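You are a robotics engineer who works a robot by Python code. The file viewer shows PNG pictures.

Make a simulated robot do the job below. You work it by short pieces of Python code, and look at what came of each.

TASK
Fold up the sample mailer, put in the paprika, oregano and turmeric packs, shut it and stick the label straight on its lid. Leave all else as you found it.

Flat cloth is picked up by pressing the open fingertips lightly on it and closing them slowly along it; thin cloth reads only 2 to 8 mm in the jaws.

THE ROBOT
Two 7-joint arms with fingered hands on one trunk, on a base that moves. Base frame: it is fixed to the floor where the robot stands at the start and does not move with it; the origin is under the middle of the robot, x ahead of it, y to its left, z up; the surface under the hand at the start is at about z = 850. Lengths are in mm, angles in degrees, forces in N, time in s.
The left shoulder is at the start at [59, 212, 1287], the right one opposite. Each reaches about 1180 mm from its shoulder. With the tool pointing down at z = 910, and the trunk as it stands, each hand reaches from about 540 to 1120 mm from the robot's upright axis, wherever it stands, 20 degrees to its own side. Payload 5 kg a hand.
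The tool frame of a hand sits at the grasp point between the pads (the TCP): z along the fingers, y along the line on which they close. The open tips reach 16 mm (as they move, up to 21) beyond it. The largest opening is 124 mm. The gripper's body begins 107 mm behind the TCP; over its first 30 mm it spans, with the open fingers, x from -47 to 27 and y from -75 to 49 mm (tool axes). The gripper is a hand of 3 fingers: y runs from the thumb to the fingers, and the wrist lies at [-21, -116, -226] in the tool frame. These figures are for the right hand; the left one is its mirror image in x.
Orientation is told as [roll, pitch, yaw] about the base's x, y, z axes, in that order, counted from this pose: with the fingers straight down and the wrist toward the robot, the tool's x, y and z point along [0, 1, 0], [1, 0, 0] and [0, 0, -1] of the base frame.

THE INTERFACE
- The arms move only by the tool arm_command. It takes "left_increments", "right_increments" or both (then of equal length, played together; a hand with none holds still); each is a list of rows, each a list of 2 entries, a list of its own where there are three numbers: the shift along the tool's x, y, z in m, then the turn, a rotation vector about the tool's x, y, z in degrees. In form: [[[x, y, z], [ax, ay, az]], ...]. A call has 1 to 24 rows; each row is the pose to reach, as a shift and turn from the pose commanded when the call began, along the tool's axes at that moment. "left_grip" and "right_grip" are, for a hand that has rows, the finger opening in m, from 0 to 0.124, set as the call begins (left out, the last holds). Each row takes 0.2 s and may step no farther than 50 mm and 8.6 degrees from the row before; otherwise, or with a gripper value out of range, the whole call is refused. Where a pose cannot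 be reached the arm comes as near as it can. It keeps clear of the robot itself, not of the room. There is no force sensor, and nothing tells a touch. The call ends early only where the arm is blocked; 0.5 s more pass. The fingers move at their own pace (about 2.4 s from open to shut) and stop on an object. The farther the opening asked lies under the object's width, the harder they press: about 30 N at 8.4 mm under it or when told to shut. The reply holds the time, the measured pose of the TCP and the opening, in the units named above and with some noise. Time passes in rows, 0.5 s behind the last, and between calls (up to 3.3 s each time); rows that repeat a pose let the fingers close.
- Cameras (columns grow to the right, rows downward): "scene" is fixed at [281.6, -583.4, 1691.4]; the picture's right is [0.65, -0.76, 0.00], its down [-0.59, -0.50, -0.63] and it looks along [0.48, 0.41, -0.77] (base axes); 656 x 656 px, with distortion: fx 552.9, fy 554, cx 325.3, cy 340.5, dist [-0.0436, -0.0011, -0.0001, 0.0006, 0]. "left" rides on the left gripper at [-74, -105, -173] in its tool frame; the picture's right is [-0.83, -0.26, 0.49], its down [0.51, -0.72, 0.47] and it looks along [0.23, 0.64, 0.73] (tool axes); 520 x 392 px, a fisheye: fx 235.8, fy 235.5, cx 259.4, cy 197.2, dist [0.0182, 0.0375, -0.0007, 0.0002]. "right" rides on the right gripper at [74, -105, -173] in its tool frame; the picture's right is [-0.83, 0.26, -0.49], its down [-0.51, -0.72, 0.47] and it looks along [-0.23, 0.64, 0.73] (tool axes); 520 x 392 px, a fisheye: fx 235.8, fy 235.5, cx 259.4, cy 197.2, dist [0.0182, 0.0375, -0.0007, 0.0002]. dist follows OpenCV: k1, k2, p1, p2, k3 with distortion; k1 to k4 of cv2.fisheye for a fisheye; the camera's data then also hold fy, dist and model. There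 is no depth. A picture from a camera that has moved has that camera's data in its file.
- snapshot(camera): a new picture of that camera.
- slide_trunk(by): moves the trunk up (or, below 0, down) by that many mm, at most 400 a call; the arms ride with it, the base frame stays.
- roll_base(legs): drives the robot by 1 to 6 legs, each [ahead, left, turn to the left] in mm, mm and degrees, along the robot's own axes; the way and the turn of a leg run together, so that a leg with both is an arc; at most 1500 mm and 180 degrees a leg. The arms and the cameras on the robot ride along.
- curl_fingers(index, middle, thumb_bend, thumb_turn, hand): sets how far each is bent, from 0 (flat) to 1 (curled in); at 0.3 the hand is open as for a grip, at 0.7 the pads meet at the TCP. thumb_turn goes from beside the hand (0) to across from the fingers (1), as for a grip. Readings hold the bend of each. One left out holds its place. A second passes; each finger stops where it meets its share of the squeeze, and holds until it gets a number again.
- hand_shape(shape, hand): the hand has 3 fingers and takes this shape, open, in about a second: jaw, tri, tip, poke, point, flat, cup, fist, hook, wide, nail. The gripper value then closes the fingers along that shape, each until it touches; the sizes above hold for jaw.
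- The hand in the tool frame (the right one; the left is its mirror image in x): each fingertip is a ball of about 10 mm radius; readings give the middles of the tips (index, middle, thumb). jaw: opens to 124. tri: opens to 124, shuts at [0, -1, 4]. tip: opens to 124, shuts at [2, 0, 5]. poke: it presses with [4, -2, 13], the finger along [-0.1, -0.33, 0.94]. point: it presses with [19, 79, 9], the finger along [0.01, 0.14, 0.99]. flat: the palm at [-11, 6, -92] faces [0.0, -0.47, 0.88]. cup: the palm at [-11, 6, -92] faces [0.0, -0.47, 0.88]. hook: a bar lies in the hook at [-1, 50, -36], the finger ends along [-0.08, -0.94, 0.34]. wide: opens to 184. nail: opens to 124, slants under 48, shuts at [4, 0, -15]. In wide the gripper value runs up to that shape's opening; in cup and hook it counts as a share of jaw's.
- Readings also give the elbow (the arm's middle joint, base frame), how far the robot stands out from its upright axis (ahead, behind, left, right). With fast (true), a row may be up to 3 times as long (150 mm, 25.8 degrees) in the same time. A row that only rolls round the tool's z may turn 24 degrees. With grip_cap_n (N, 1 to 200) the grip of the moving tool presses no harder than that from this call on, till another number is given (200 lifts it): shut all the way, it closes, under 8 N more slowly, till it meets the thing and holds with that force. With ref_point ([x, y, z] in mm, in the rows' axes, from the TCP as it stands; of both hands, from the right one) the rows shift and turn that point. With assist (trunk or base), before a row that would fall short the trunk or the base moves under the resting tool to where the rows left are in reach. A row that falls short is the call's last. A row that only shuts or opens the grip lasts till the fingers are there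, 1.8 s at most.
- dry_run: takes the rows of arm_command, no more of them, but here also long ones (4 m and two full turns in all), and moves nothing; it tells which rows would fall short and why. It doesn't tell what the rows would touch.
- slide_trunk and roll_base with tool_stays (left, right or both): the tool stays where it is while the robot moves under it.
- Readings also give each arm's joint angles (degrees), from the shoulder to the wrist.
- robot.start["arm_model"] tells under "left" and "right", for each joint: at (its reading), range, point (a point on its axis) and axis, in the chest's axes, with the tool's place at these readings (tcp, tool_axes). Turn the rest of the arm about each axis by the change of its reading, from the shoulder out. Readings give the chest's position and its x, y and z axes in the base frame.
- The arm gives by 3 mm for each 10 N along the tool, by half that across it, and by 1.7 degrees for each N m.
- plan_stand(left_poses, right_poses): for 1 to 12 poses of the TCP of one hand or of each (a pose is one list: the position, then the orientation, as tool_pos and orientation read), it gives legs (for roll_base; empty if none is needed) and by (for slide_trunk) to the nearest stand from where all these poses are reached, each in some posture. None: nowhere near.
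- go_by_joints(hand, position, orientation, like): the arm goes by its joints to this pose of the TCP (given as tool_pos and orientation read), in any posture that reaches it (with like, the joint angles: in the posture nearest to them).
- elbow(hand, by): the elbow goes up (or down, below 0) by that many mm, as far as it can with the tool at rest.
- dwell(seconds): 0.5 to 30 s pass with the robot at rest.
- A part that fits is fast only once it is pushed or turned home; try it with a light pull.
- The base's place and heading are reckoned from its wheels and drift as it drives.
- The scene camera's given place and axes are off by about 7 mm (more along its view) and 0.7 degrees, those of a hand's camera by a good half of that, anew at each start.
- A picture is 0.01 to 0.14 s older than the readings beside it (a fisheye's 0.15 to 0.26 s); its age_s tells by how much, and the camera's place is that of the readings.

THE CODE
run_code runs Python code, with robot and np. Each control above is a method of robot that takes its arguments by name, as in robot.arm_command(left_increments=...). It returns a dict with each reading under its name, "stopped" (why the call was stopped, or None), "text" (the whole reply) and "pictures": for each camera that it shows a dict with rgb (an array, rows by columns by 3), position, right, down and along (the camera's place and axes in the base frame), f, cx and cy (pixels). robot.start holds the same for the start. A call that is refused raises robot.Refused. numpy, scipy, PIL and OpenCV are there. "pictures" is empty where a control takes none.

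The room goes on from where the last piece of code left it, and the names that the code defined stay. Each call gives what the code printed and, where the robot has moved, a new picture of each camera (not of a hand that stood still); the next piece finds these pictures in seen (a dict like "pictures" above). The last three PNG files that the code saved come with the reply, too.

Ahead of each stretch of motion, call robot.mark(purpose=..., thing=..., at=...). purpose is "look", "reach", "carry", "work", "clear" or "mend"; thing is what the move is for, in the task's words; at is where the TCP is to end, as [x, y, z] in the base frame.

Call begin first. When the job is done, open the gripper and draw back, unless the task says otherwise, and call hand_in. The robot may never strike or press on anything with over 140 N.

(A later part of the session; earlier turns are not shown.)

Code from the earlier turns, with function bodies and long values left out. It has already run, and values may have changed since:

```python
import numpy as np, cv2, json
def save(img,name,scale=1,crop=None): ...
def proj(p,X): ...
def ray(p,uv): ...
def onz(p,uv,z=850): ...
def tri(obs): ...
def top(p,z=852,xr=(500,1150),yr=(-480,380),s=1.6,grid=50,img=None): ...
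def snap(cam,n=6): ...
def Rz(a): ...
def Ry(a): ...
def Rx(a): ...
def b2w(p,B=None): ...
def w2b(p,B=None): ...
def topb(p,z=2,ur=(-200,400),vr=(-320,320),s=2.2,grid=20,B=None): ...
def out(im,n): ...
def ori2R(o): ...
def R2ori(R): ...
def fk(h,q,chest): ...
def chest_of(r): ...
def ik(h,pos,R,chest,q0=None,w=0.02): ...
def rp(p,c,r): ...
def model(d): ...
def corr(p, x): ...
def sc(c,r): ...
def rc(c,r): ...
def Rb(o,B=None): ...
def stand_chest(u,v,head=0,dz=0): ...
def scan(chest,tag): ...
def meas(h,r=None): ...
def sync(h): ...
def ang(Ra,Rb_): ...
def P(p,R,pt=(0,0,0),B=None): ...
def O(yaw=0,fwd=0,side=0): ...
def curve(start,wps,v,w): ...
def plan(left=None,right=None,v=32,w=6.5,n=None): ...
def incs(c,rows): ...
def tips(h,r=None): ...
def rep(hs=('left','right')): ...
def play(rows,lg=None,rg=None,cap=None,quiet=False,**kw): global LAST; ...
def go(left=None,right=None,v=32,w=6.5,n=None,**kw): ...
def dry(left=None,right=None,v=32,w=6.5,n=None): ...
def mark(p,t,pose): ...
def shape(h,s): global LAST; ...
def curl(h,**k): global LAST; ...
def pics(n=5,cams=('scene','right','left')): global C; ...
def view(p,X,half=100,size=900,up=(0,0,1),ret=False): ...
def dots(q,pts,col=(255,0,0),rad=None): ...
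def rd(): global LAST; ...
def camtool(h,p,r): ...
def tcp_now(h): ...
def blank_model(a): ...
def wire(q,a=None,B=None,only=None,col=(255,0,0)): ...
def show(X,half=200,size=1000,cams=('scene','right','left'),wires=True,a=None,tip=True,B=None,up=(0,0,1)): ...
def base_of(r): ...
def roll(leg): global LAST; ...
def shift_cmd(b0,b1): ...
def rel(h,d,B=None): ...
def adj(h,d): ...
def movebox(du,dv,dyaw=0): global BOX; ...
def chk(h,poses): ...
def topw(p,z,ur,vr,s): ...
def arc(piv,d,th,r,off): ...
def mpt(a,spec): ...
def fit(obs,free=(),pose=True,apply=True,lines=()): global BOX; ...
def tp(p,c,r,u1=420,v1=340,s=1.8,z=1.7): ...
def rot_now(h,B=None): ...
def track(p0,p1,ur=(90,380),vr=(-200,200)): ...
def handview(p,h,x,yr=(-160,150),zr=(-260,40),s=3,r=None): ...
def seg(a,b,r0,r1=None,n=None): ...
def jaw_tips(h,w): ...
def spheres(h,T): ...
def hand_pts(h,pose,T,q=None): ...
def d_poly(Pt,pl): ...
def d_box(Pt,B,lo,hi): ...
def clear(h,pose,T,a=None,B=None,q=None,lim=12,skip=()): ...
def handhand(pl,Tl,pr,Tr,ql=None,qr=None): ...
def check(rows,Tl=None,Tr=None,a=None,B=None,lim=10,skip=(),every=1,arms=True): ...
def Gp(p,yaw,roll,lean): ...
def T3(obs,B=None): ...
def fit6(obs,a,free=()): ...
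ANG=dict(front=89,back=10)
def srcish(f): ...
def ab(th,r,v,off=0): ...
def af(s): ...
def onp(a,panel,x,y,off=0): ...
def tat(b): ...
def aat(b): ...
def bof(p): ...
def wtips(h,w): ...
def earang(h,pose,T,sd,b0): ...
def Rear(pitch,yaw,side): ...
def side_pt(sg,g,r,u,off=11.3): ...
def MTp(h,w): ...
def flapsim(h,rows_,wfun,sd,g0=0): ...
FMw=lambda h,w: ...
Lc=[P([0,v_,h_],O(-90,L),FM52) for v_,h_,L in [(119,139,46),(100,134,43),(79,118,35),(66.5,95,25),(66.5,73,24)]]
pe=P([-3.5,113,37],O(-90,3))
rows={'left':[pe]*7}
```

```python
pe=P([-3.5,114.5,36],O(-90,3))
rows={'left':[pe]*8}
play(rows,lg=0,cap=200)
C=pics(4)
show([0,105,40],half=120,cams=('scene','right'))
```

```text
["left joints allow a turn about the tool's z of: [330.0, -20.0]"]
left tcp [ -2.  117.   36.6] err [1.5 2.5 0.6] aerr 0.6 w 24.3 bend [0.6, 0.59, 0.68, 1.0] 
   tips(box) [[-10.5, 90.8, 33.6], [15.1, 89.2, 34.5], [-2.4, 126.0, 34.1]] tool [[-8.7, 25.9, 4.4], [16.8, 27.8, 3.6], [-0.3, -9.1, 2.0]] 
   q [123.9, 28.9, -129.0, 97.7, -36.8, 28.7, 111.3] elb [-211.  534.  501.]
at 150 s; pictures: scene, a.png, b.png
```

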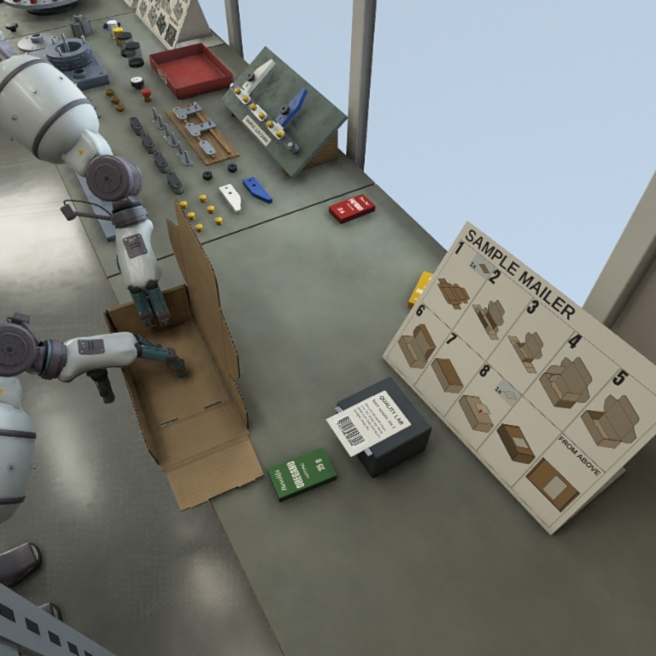

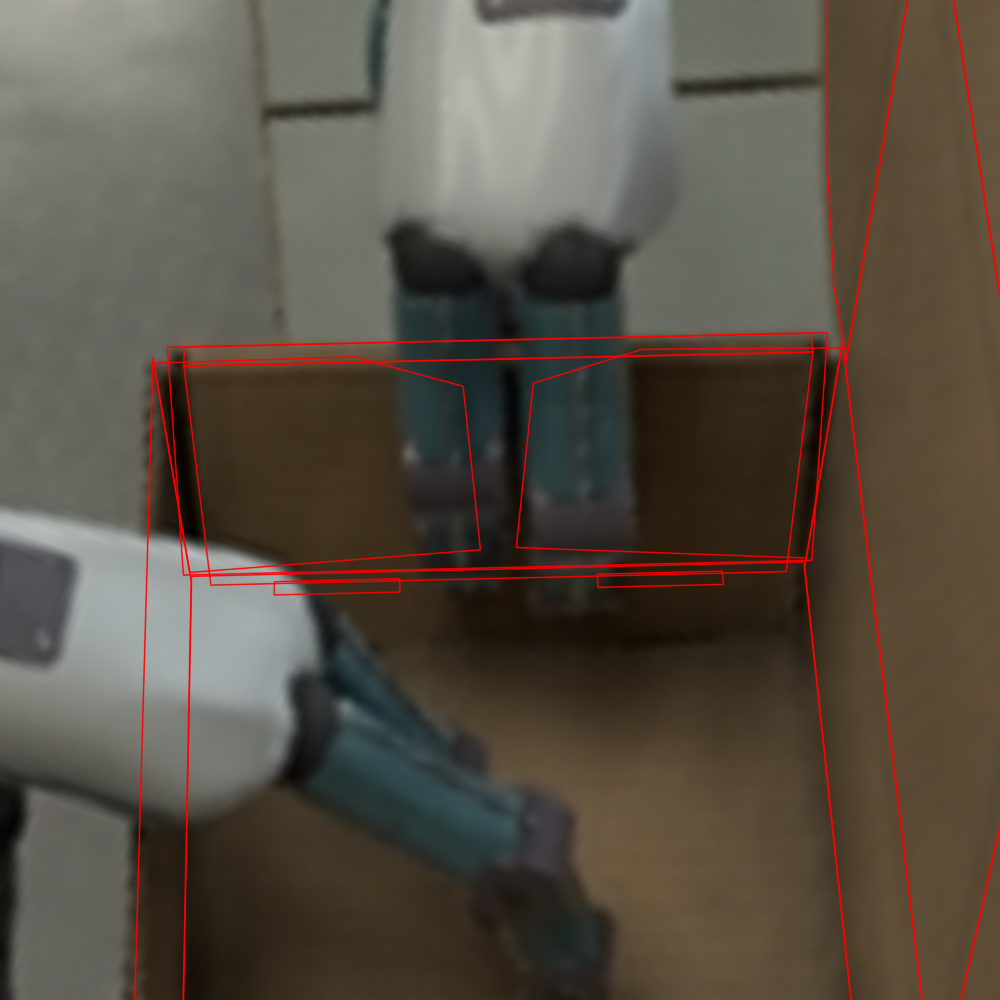

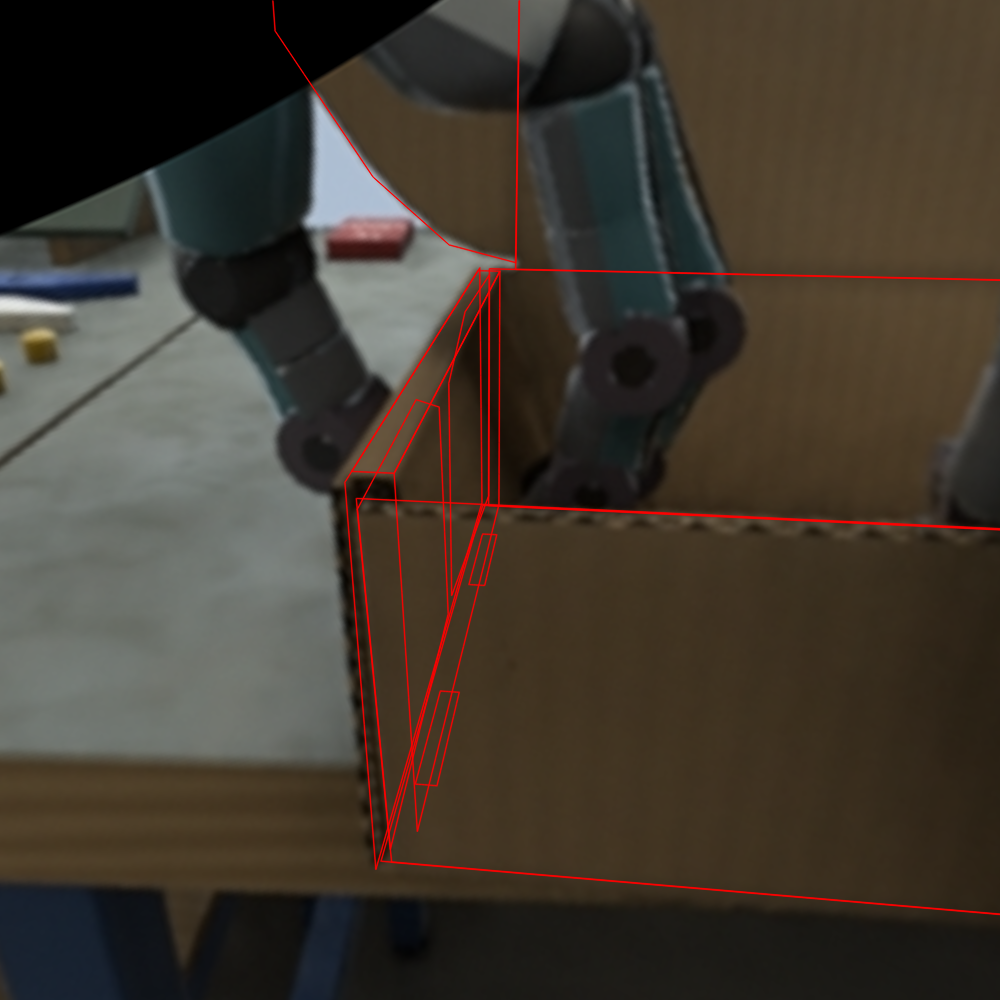

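```python
curl('left',index=0.74,middle=0.74); rep(['left'])
C=pics(4)
show([0,105,40],half=120,cams=('scene','right'))
```

```text
left tcp [ -4.5 116.7  36.7] err [-1.   2.2  0.7] aerr 0.5 w 19.4 bend [0.6, 0.6, 0.67, 1.0] 
   tips(box) [[-13.6, 92.8, 33.8], [12.5, 90.8, 34.0], [-4.8, 125.7, 34.2]] tool [[-9.3, 23.7, 4.3], [16.8, 25.8, 4.2], [-0.3, -9.1, 2.0]] 
   q [123.8, 29.1, -128.7, 97.7, -36.7, 28.8, 111.0] elb [-213.  535.  499.]
at 153 s; pictures: scene, left, a.png, b.png
```

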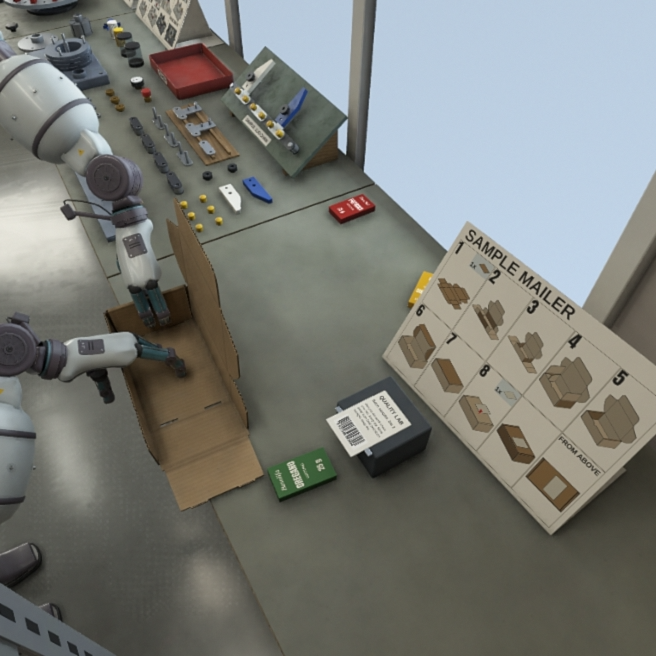

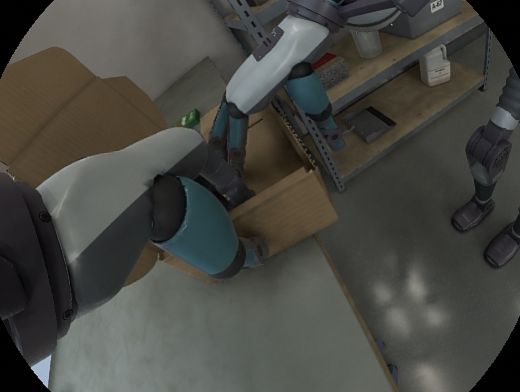

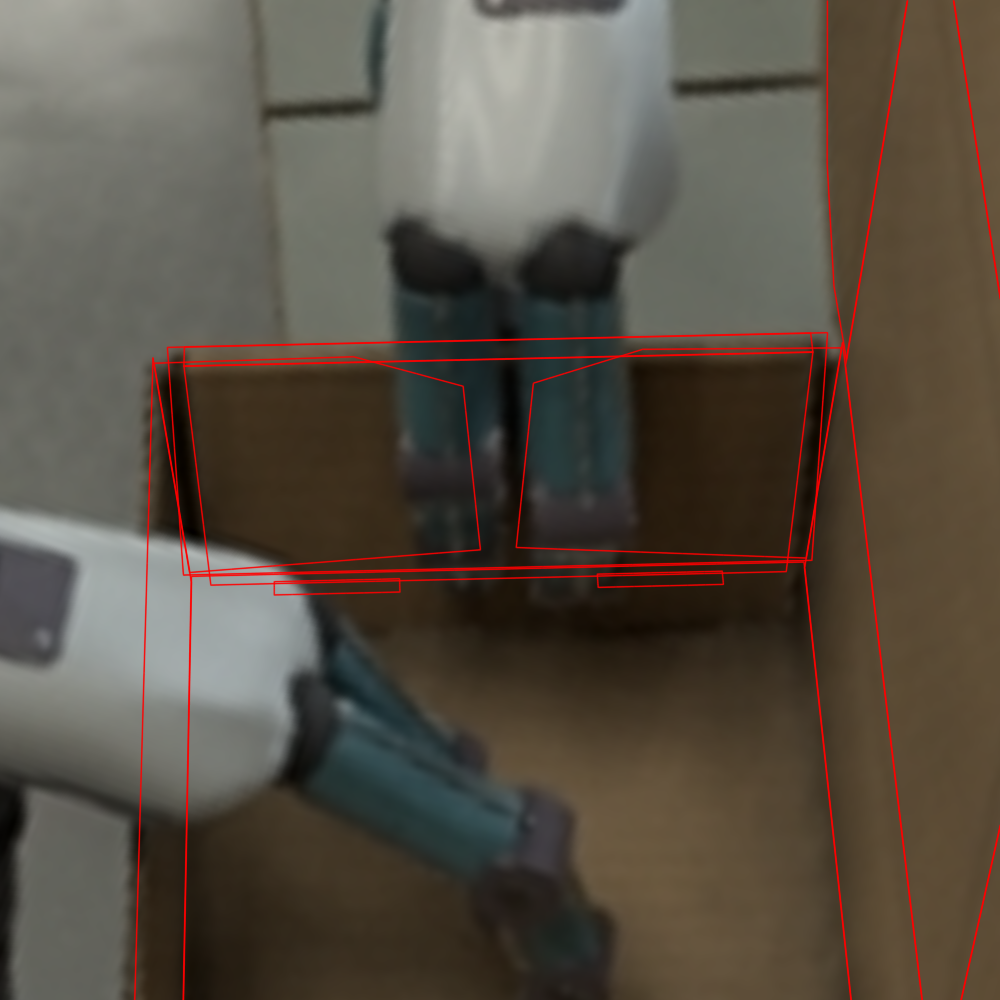

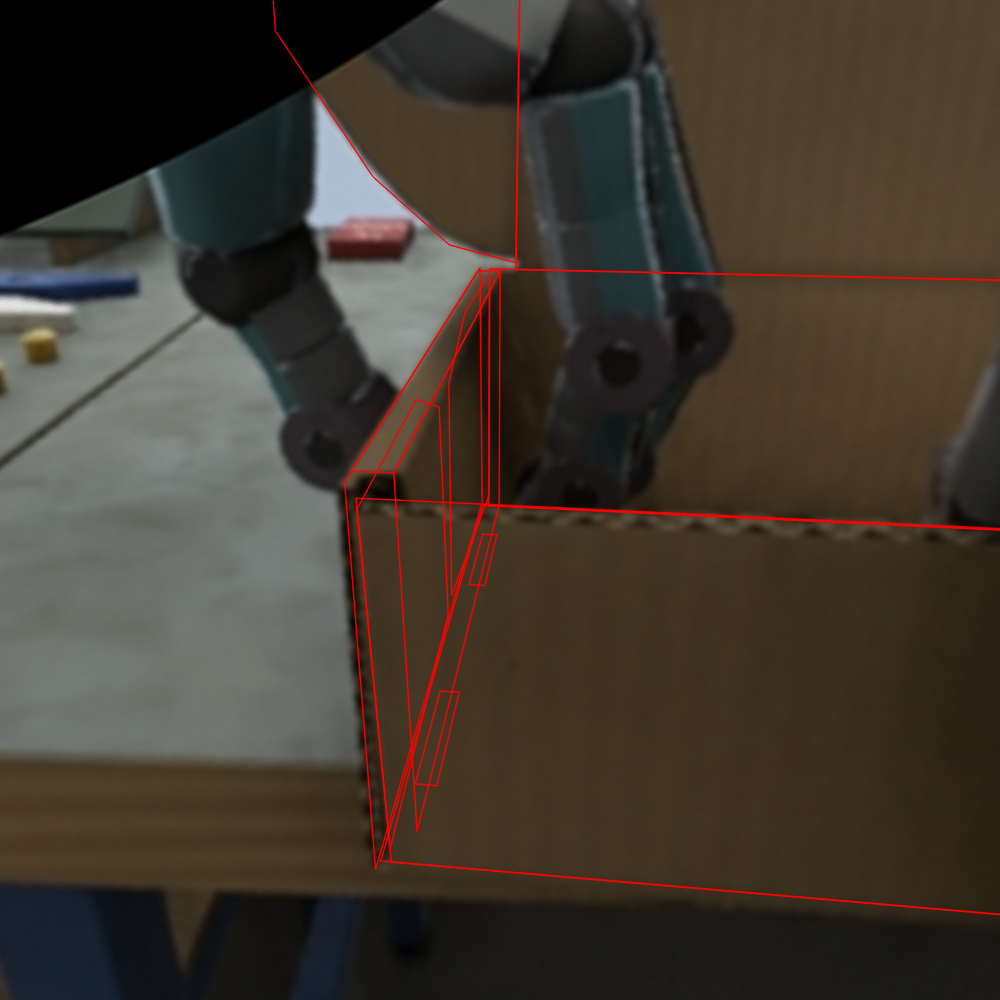

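```python
pe=P([-3.5,118.5,30],O(-90,1))
rows=plan(left=[pe],n=4); rows['left']+=[pe]*4
play(rows)
C=pics(4)
show([0,105,40],half=120,cams=('scene','right'))
```

```text
["left joints allow a turn about the tool's z of: [320.0, -20.0]"]
left tcp [ -4.3 117.1  36.4] err [-0.8 -1.4  6.4] aerr 0.6 w 19.7 bend [0.59, 0.6, 0.67, 1.0] 
   tips(box) [[-15.0, 91.5, 31.3], [12.4, 91.2, 32.9], [-5.8, 126.0, 34.0]] tool [[-10.6, 25.5, 5.8], [16.8, 25.8, 4.2], [-1.5, -9.0, 2.1]] 
   q [124.8, 27.9, -129.9, 97.5, -37.2, 29.0, 112.0] elb [-208.  523.  504.]
at 155 s; pictures: scene, a.png, b.png
```

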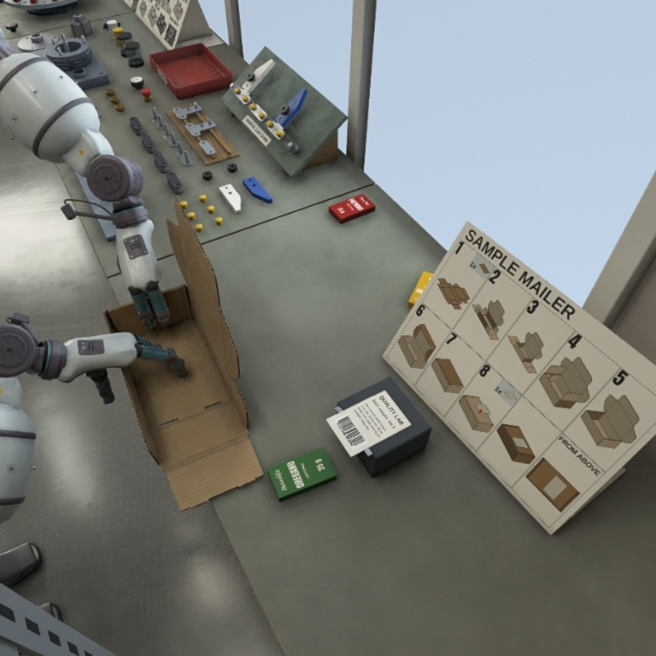

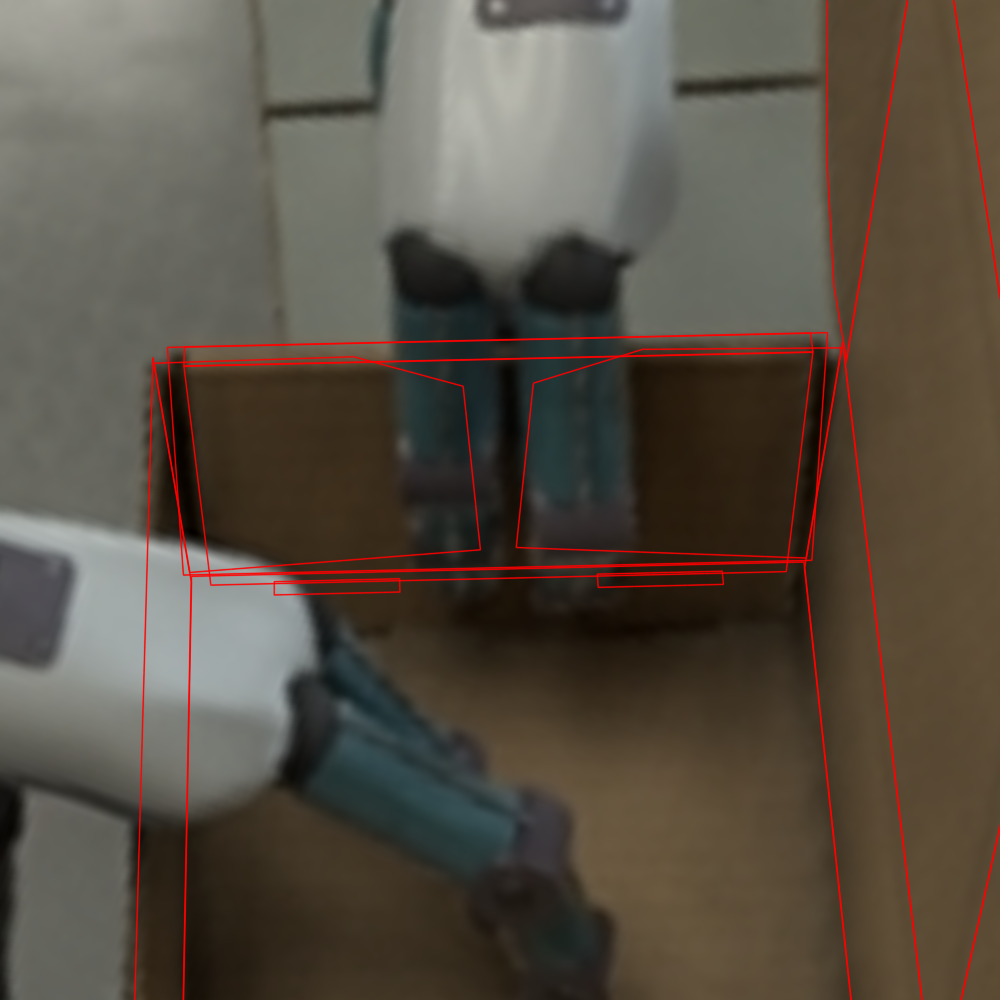

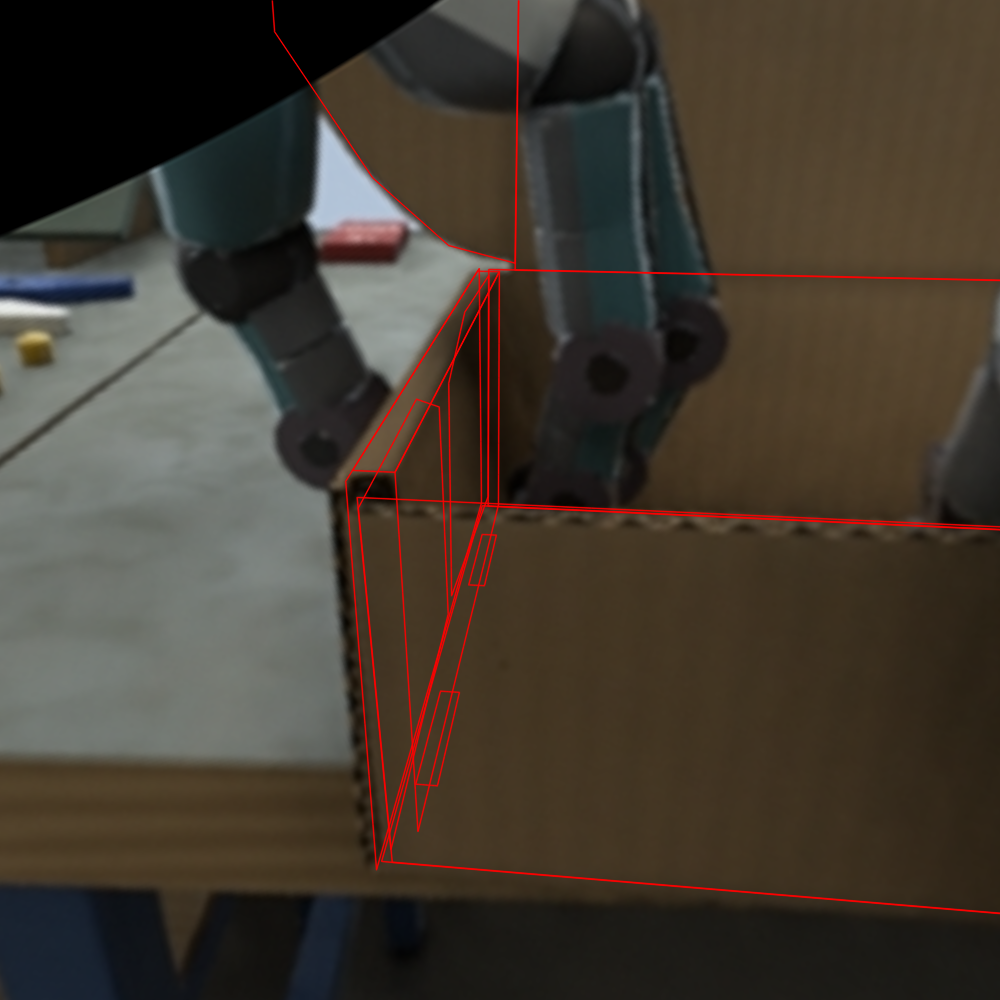

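```python
pe=P([-3.5,118.5,39],O(-90,9))
rows=plan(left=[pe],n=5); rows['left']+=[pe]*3
play(rows)
C=pics(6)
def enh(im,lo=0,hi=110): return np.clip((im.astype(float)-lo)*255/(hi-lo),0,255).astype(np.uint8)
Vs=view(C['scene'],b2w([0,105,25]),95,1000); out(enh(Vs['rgb']),'a.png')
show([0,105,40],half=120,cams=('left','right')); out(enh(Vs['rgb']),'c.png')
print([proj(Vs,b2w(mpt(ANG,(k,)))).round() for k in ('slotLa','slotLb')])
```

```text
["left joints allow a turn about the tool's z of: [360.0, -40.0]"]
left tcp [ -3.3 120.5  38.5] err [ 0.2  2.  -0.5] aerr 0.2 w 17.2 bend [0.59, 0.6, 0.73, 1.0] 
   tips(box) [[-13.1, 95.7, 36.1], [13.5, 94.3, 38.3], [-4.3, 126.5, 35.3]] tool [[-9.8, 24.1, 6.2], [16.8, 25.8, 4.2], [-1.0, -6.4, 2.2]] 
   q [119.1, 33.3, -123.6, 97.2, -34.5, 30.5, 105.2] elb [-227.  564.  464.]
[array([704., 545.]), array([292., 555.])]
at 157 s; pictures: scene, left, a.png, b.png, c.png
```

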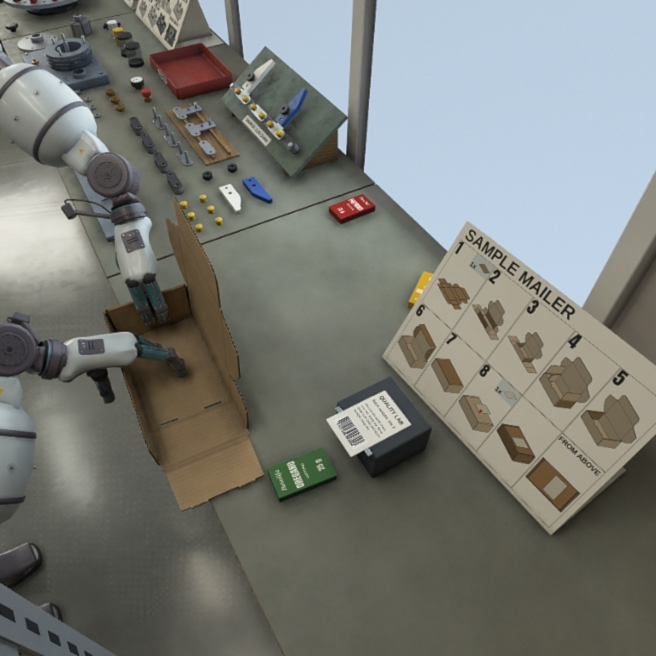

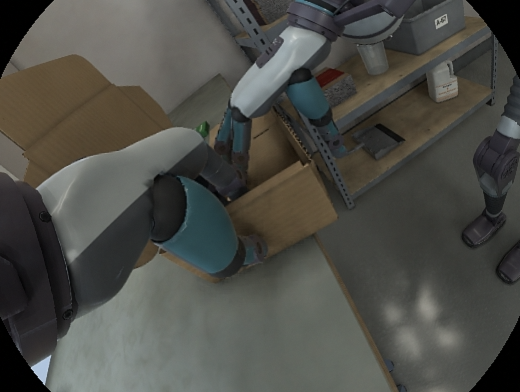

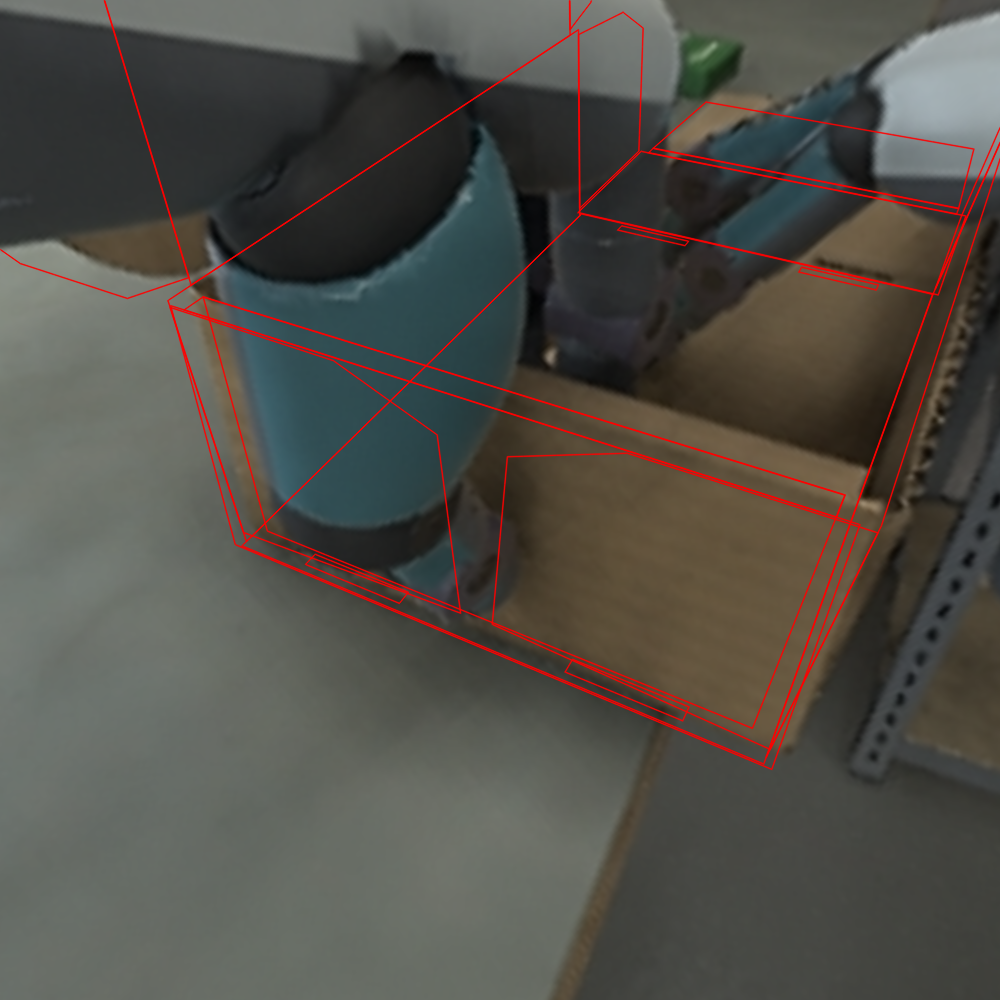

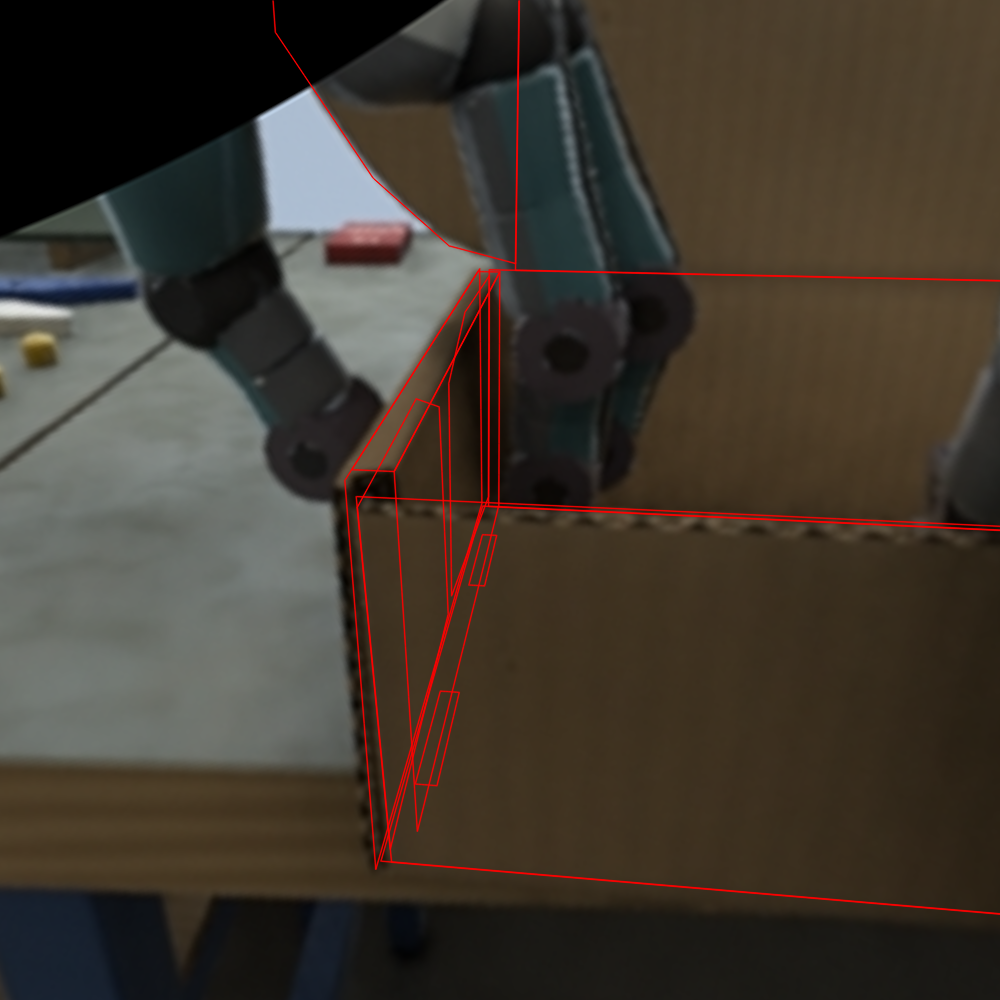

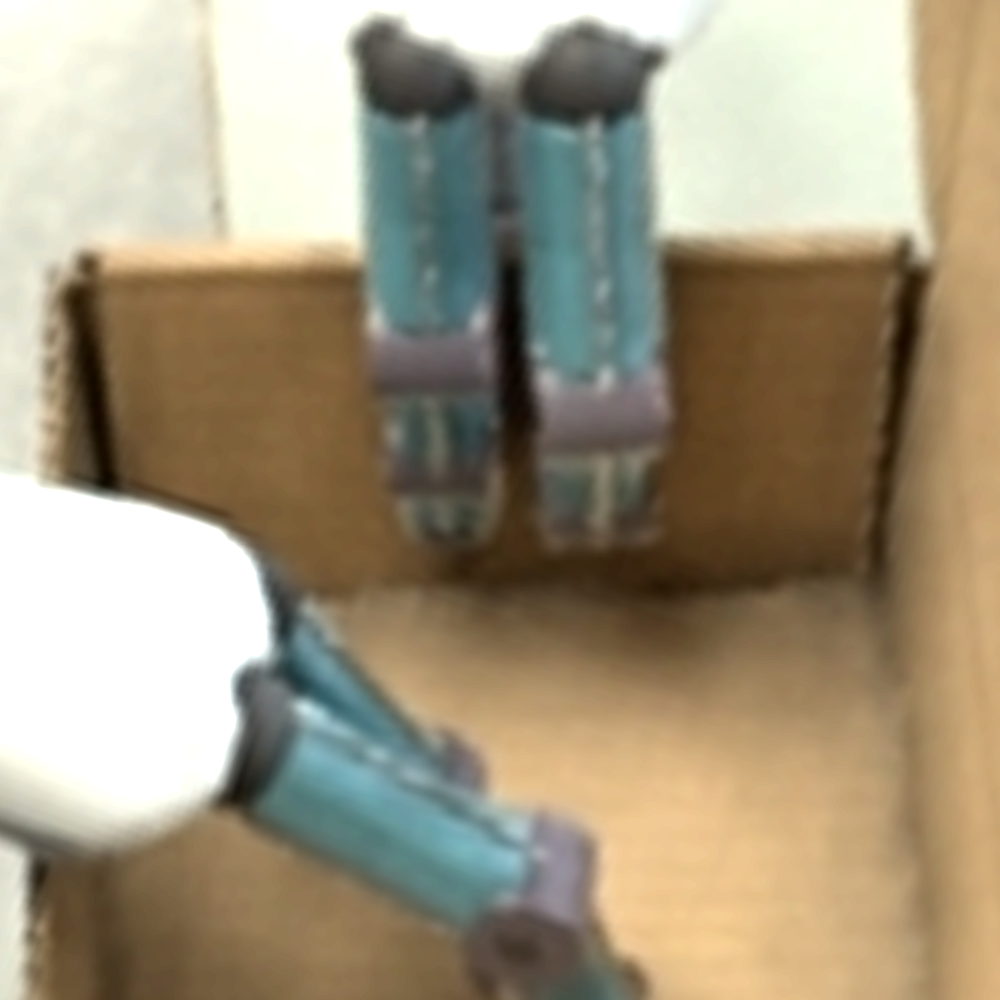

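```python
pe=P([-3.5,125,40.5],O(-90,12))
rows=plan(left=[pe],n=6); rows['left']+=[pe]*3
play(rows); rep(['right'])
C=pics(6)
Vs=view(C['scene'],b2w([0,105,25]),95,1000)
show([0,105,40],half=120,cams=('right',)); out(enh(Vs['rgb']),'c.png')
```

```text
["left joints allow a turn about the tool's z of: [360.0, -210.0]"]
left tcp [ -3.7 124.9  40. ] err [-0.2 -0.1 -0.5] aerr 0.4 w 13.0 bend [0.58, 0.6, 0.74, 1.0] 
   tips(box) [[-14.4, 100.1, 36.8], [12.6, 98.8, 39.4], [-4.4, 125.7, 39.9]] tool [[-10.8, 23.6, 8.1], [16.2, 25.4, 5.9], [-0.7, -0.8, -0.1]] 
   q [116.8, 35.5, -120.9, 96.9, -33.1, 31.6, 102.3] elb [-236.  573.  449.]
right tcp [-64.9  -7.3  -3.1] err [0.3 0.5 9.6] aerr 2.8 w 122.4 bend [0.3, 0.3, 0.3, 0.97] 
   tips(box) [[5.3, -7.3, 12.6], [3.3, -32.0, 12.0], [-133.6, 1.9, -24.9]] tool [[8.8, 71.3, 3.8], [-15.9, 72.2, 4.8], [0.4, -72.6, 2.1]] 
   q [29.0, 29.0, -35.6, 132.3, -15.7, -88.4, 54.3] elb [-468. -343.   14.]
at 159 s; pictures: scene, left, a.png, c.png
```

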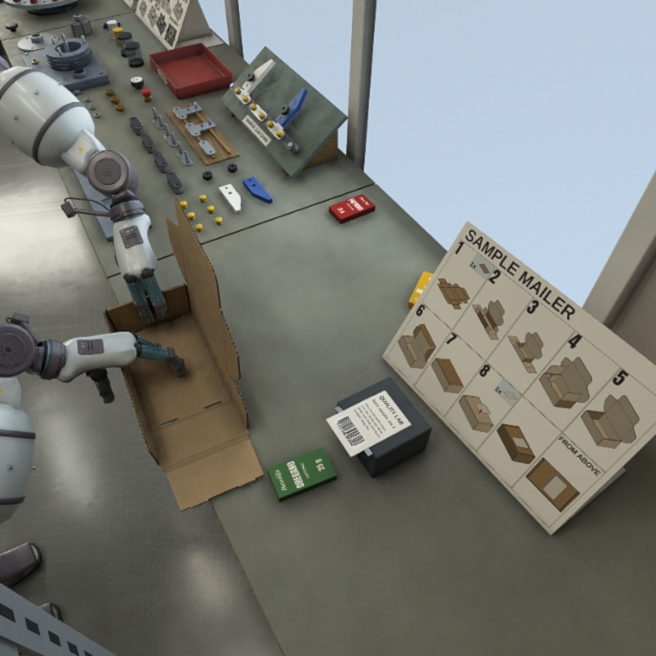

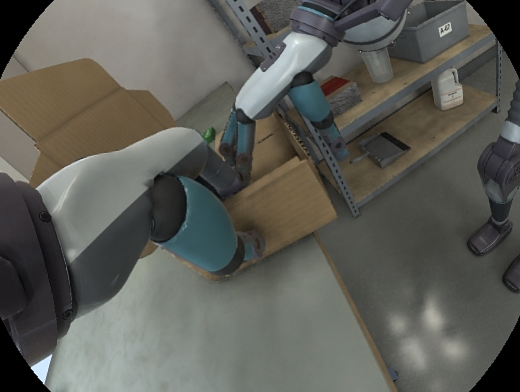

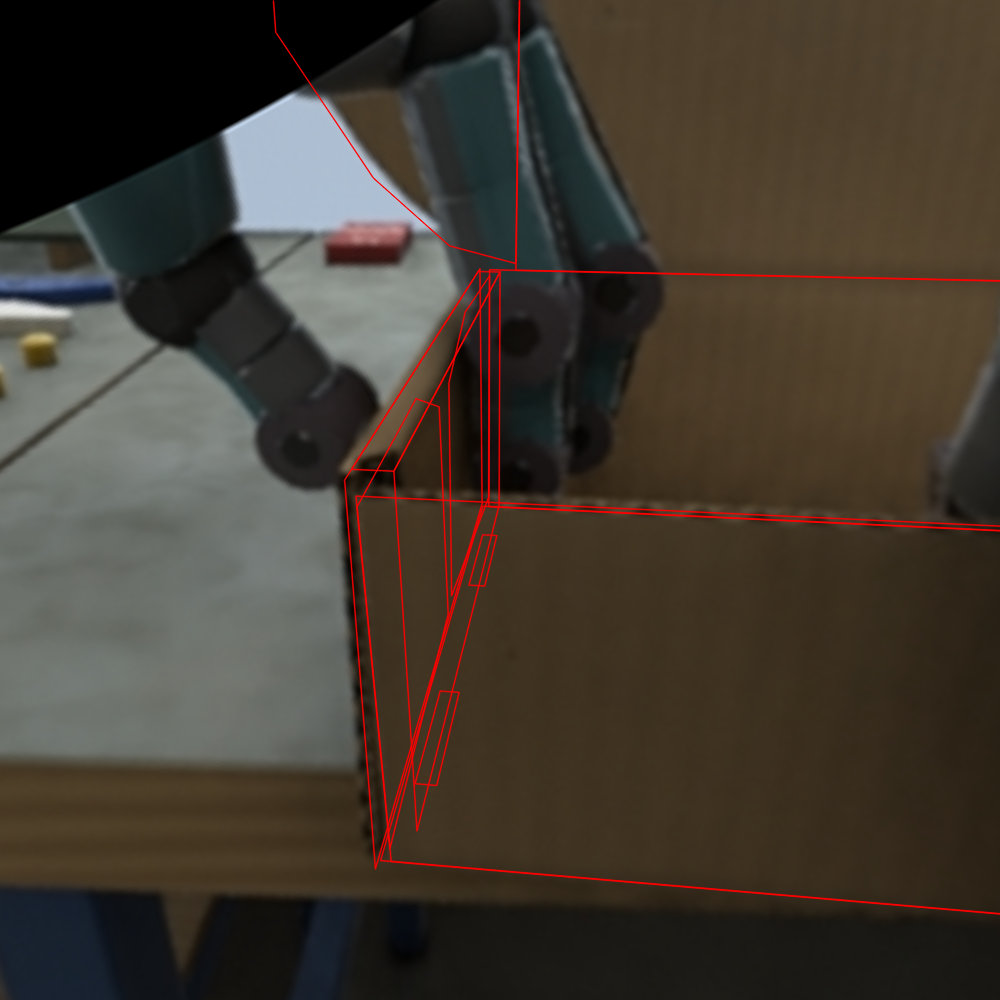

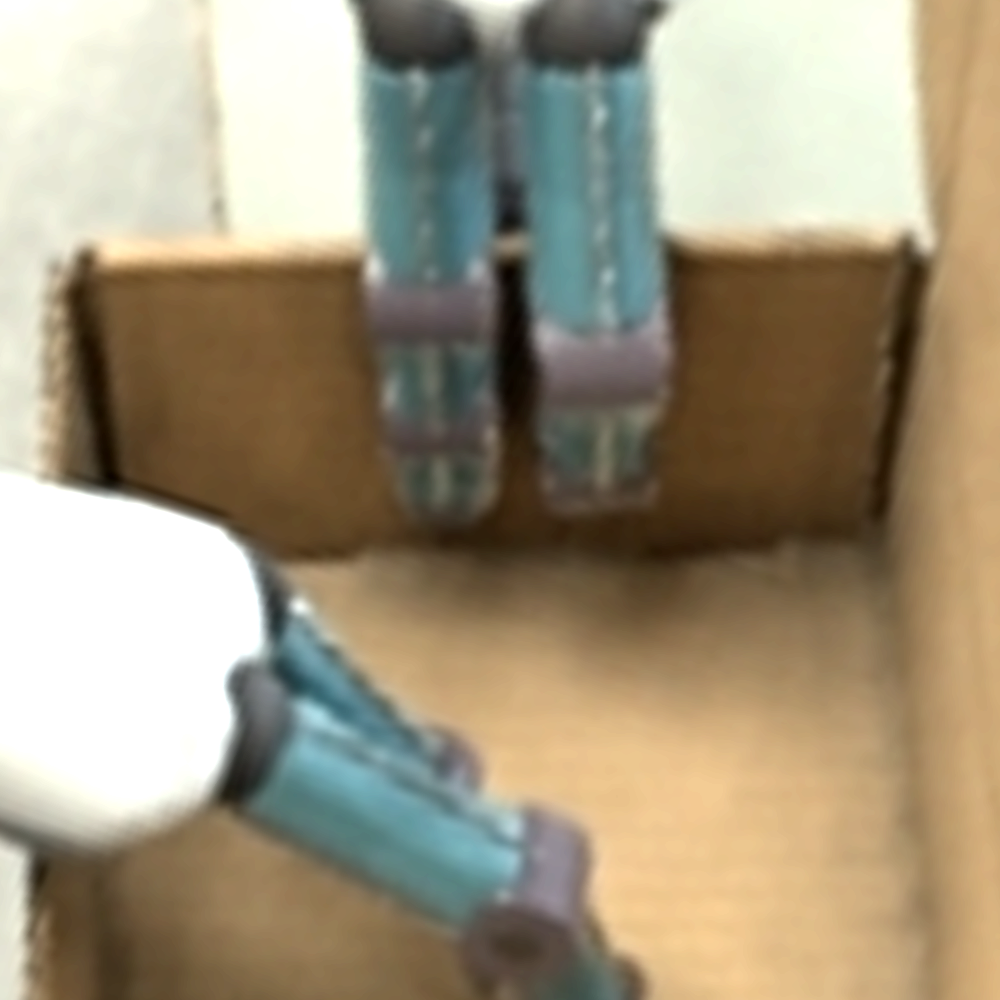

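```python
pe=P([-3.5,124.5,34.5],O(-90,2))
rows=plan(left=[pe],n=4); rows['left']+=[pe]*1
play(rows)
C=pics(6)
Vs=view(C['scene'],b2w([0,105,25]),95,1000)
show([0,105,40],half=120,cams=('right',)); out(enh(Vs['rgb']),'c.png')
```

```text
["left joints allow a turn about the tool's z of: [320.0, -20.0]"]
left tcp [ -3.  124.6  39.5] err [0.5 0.1 5. ] aerr 0.2 w 12.6 bend [0.58, 0.61, 0.74, 1.0] 
   tips(box) [[-13.9, 100.7, 32.3], [12.7, 100.4, 36.0], [-3.7, 125.4, 39.6]] tool [[-10.8, 23.6, 8.1], [15.8, 24.0, 4.4], [-0.7, -0.8, -0.1]] 
   q [124.4, 29.1, -129.4, 97.7, -37.2, 29.4, 111.2] elb [-216.  537.  504.]
at 160 s; pictures: scene, left, a.png, c.png
```

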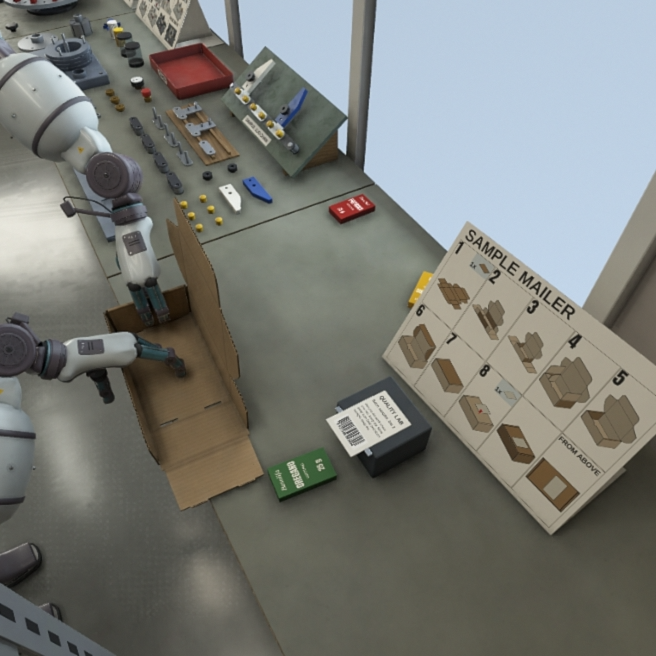

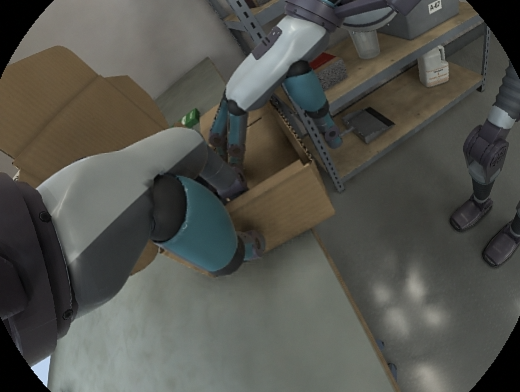

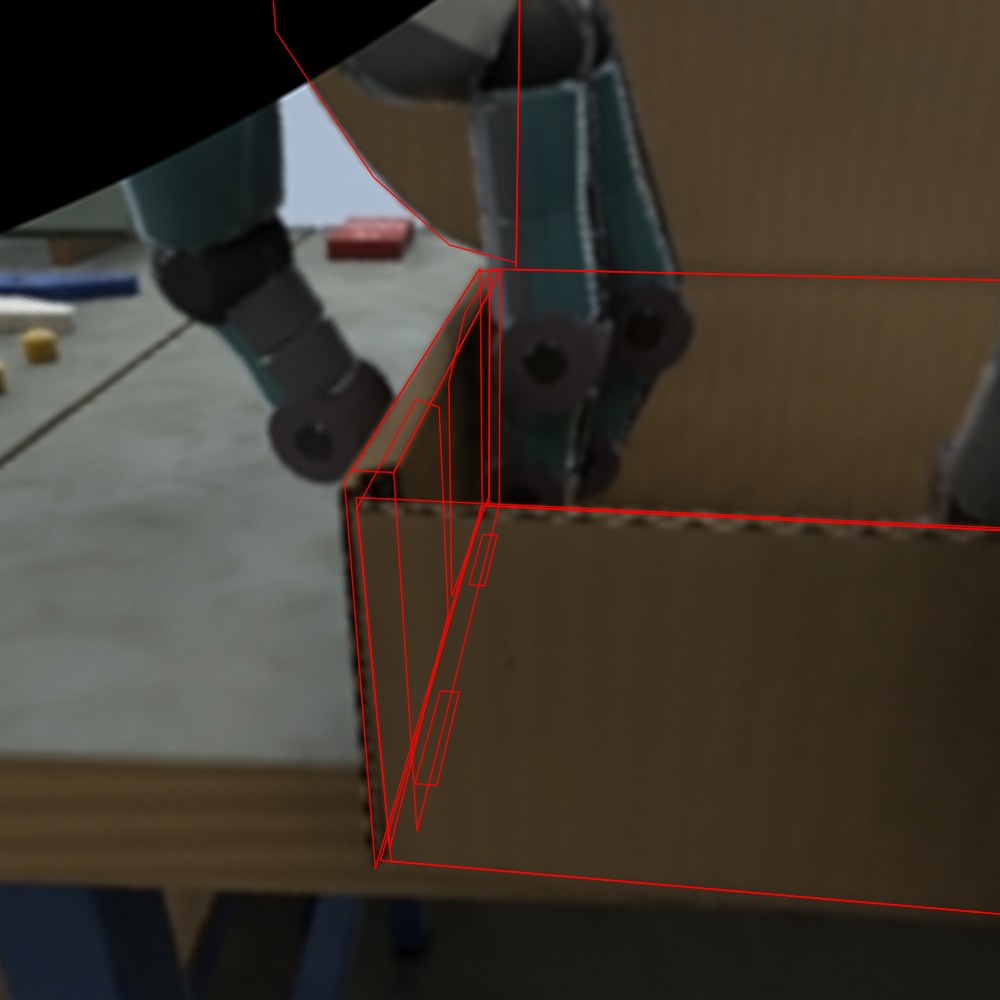

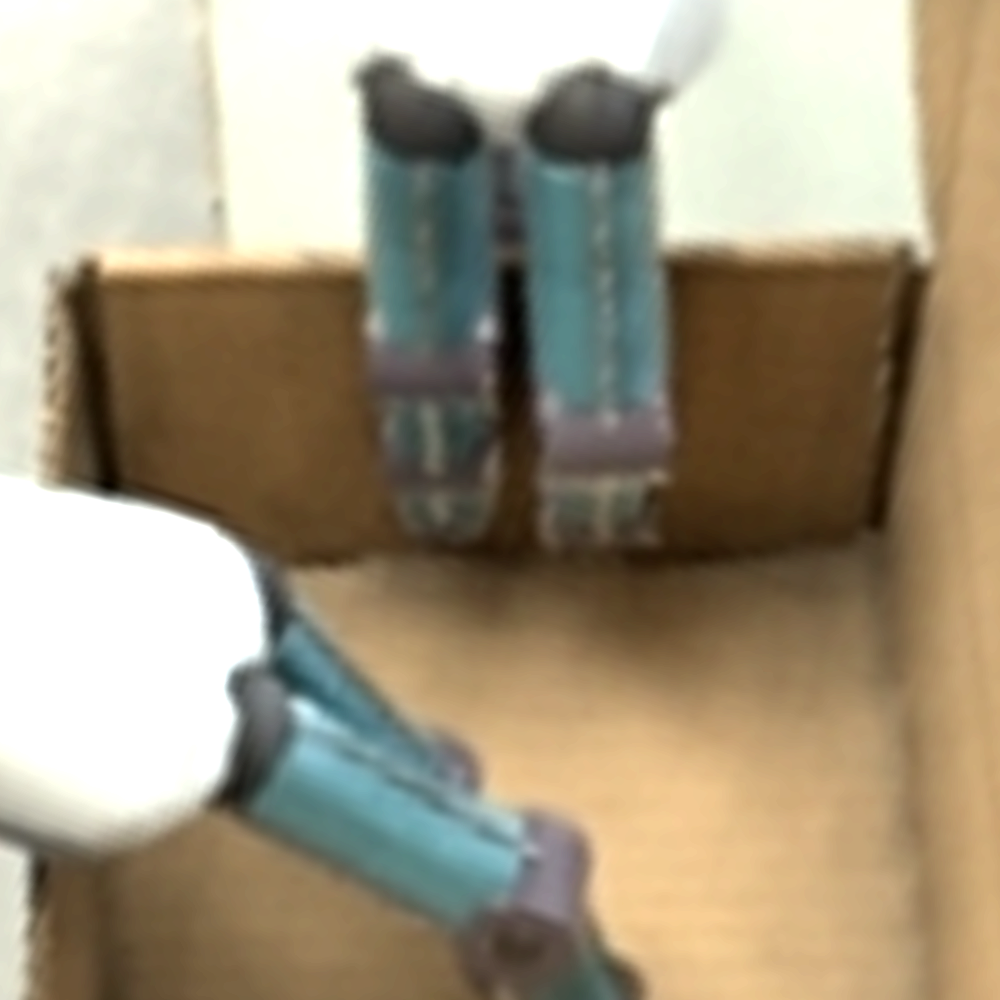

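```python
pe=P([-3.5,113,46],O(-90,4))
rows=plan(left=[P([-3.5,124,39],O(-90,2))+(2,),pe+(3,)])
mark('clear','mailer left side wall',pe)
play(rows,lg=56,cap=200)
C=pics(6)
Vs=view(C['scene'],b2w([0,105,25]),95,1000)
show([0,105,40],half=120,cams=('right','left')); out(enh(Vs['rgb']),'c.png')
```

```text
["left joints allow a turn about the tool's z of: [330.0, -30.0]"]
left tcp [ -4.5 112.4  47.2] err [-1.  -0.6  1.2] aerr 0.2 w 57.5 bend [0.52, 0.49, 0.52, 1.0] 
   tips(box) [[-12.9, 75.7, 43.7], [11.0, 70.6, 45.6], [-4.5, 150.2, 40.3]] tool [[-8.4, 36.4, 6.0], [15.5, 41.6, 4.4], [0.0, -38.2, 4.3]] 
   q [124.1, 29.4, -128.0, 98.0, -36.4, 29.4, 110.9] elb [-215.  535.  500.]
at 162 s; pictures: scene, left, a.png, b.png, c.png
```

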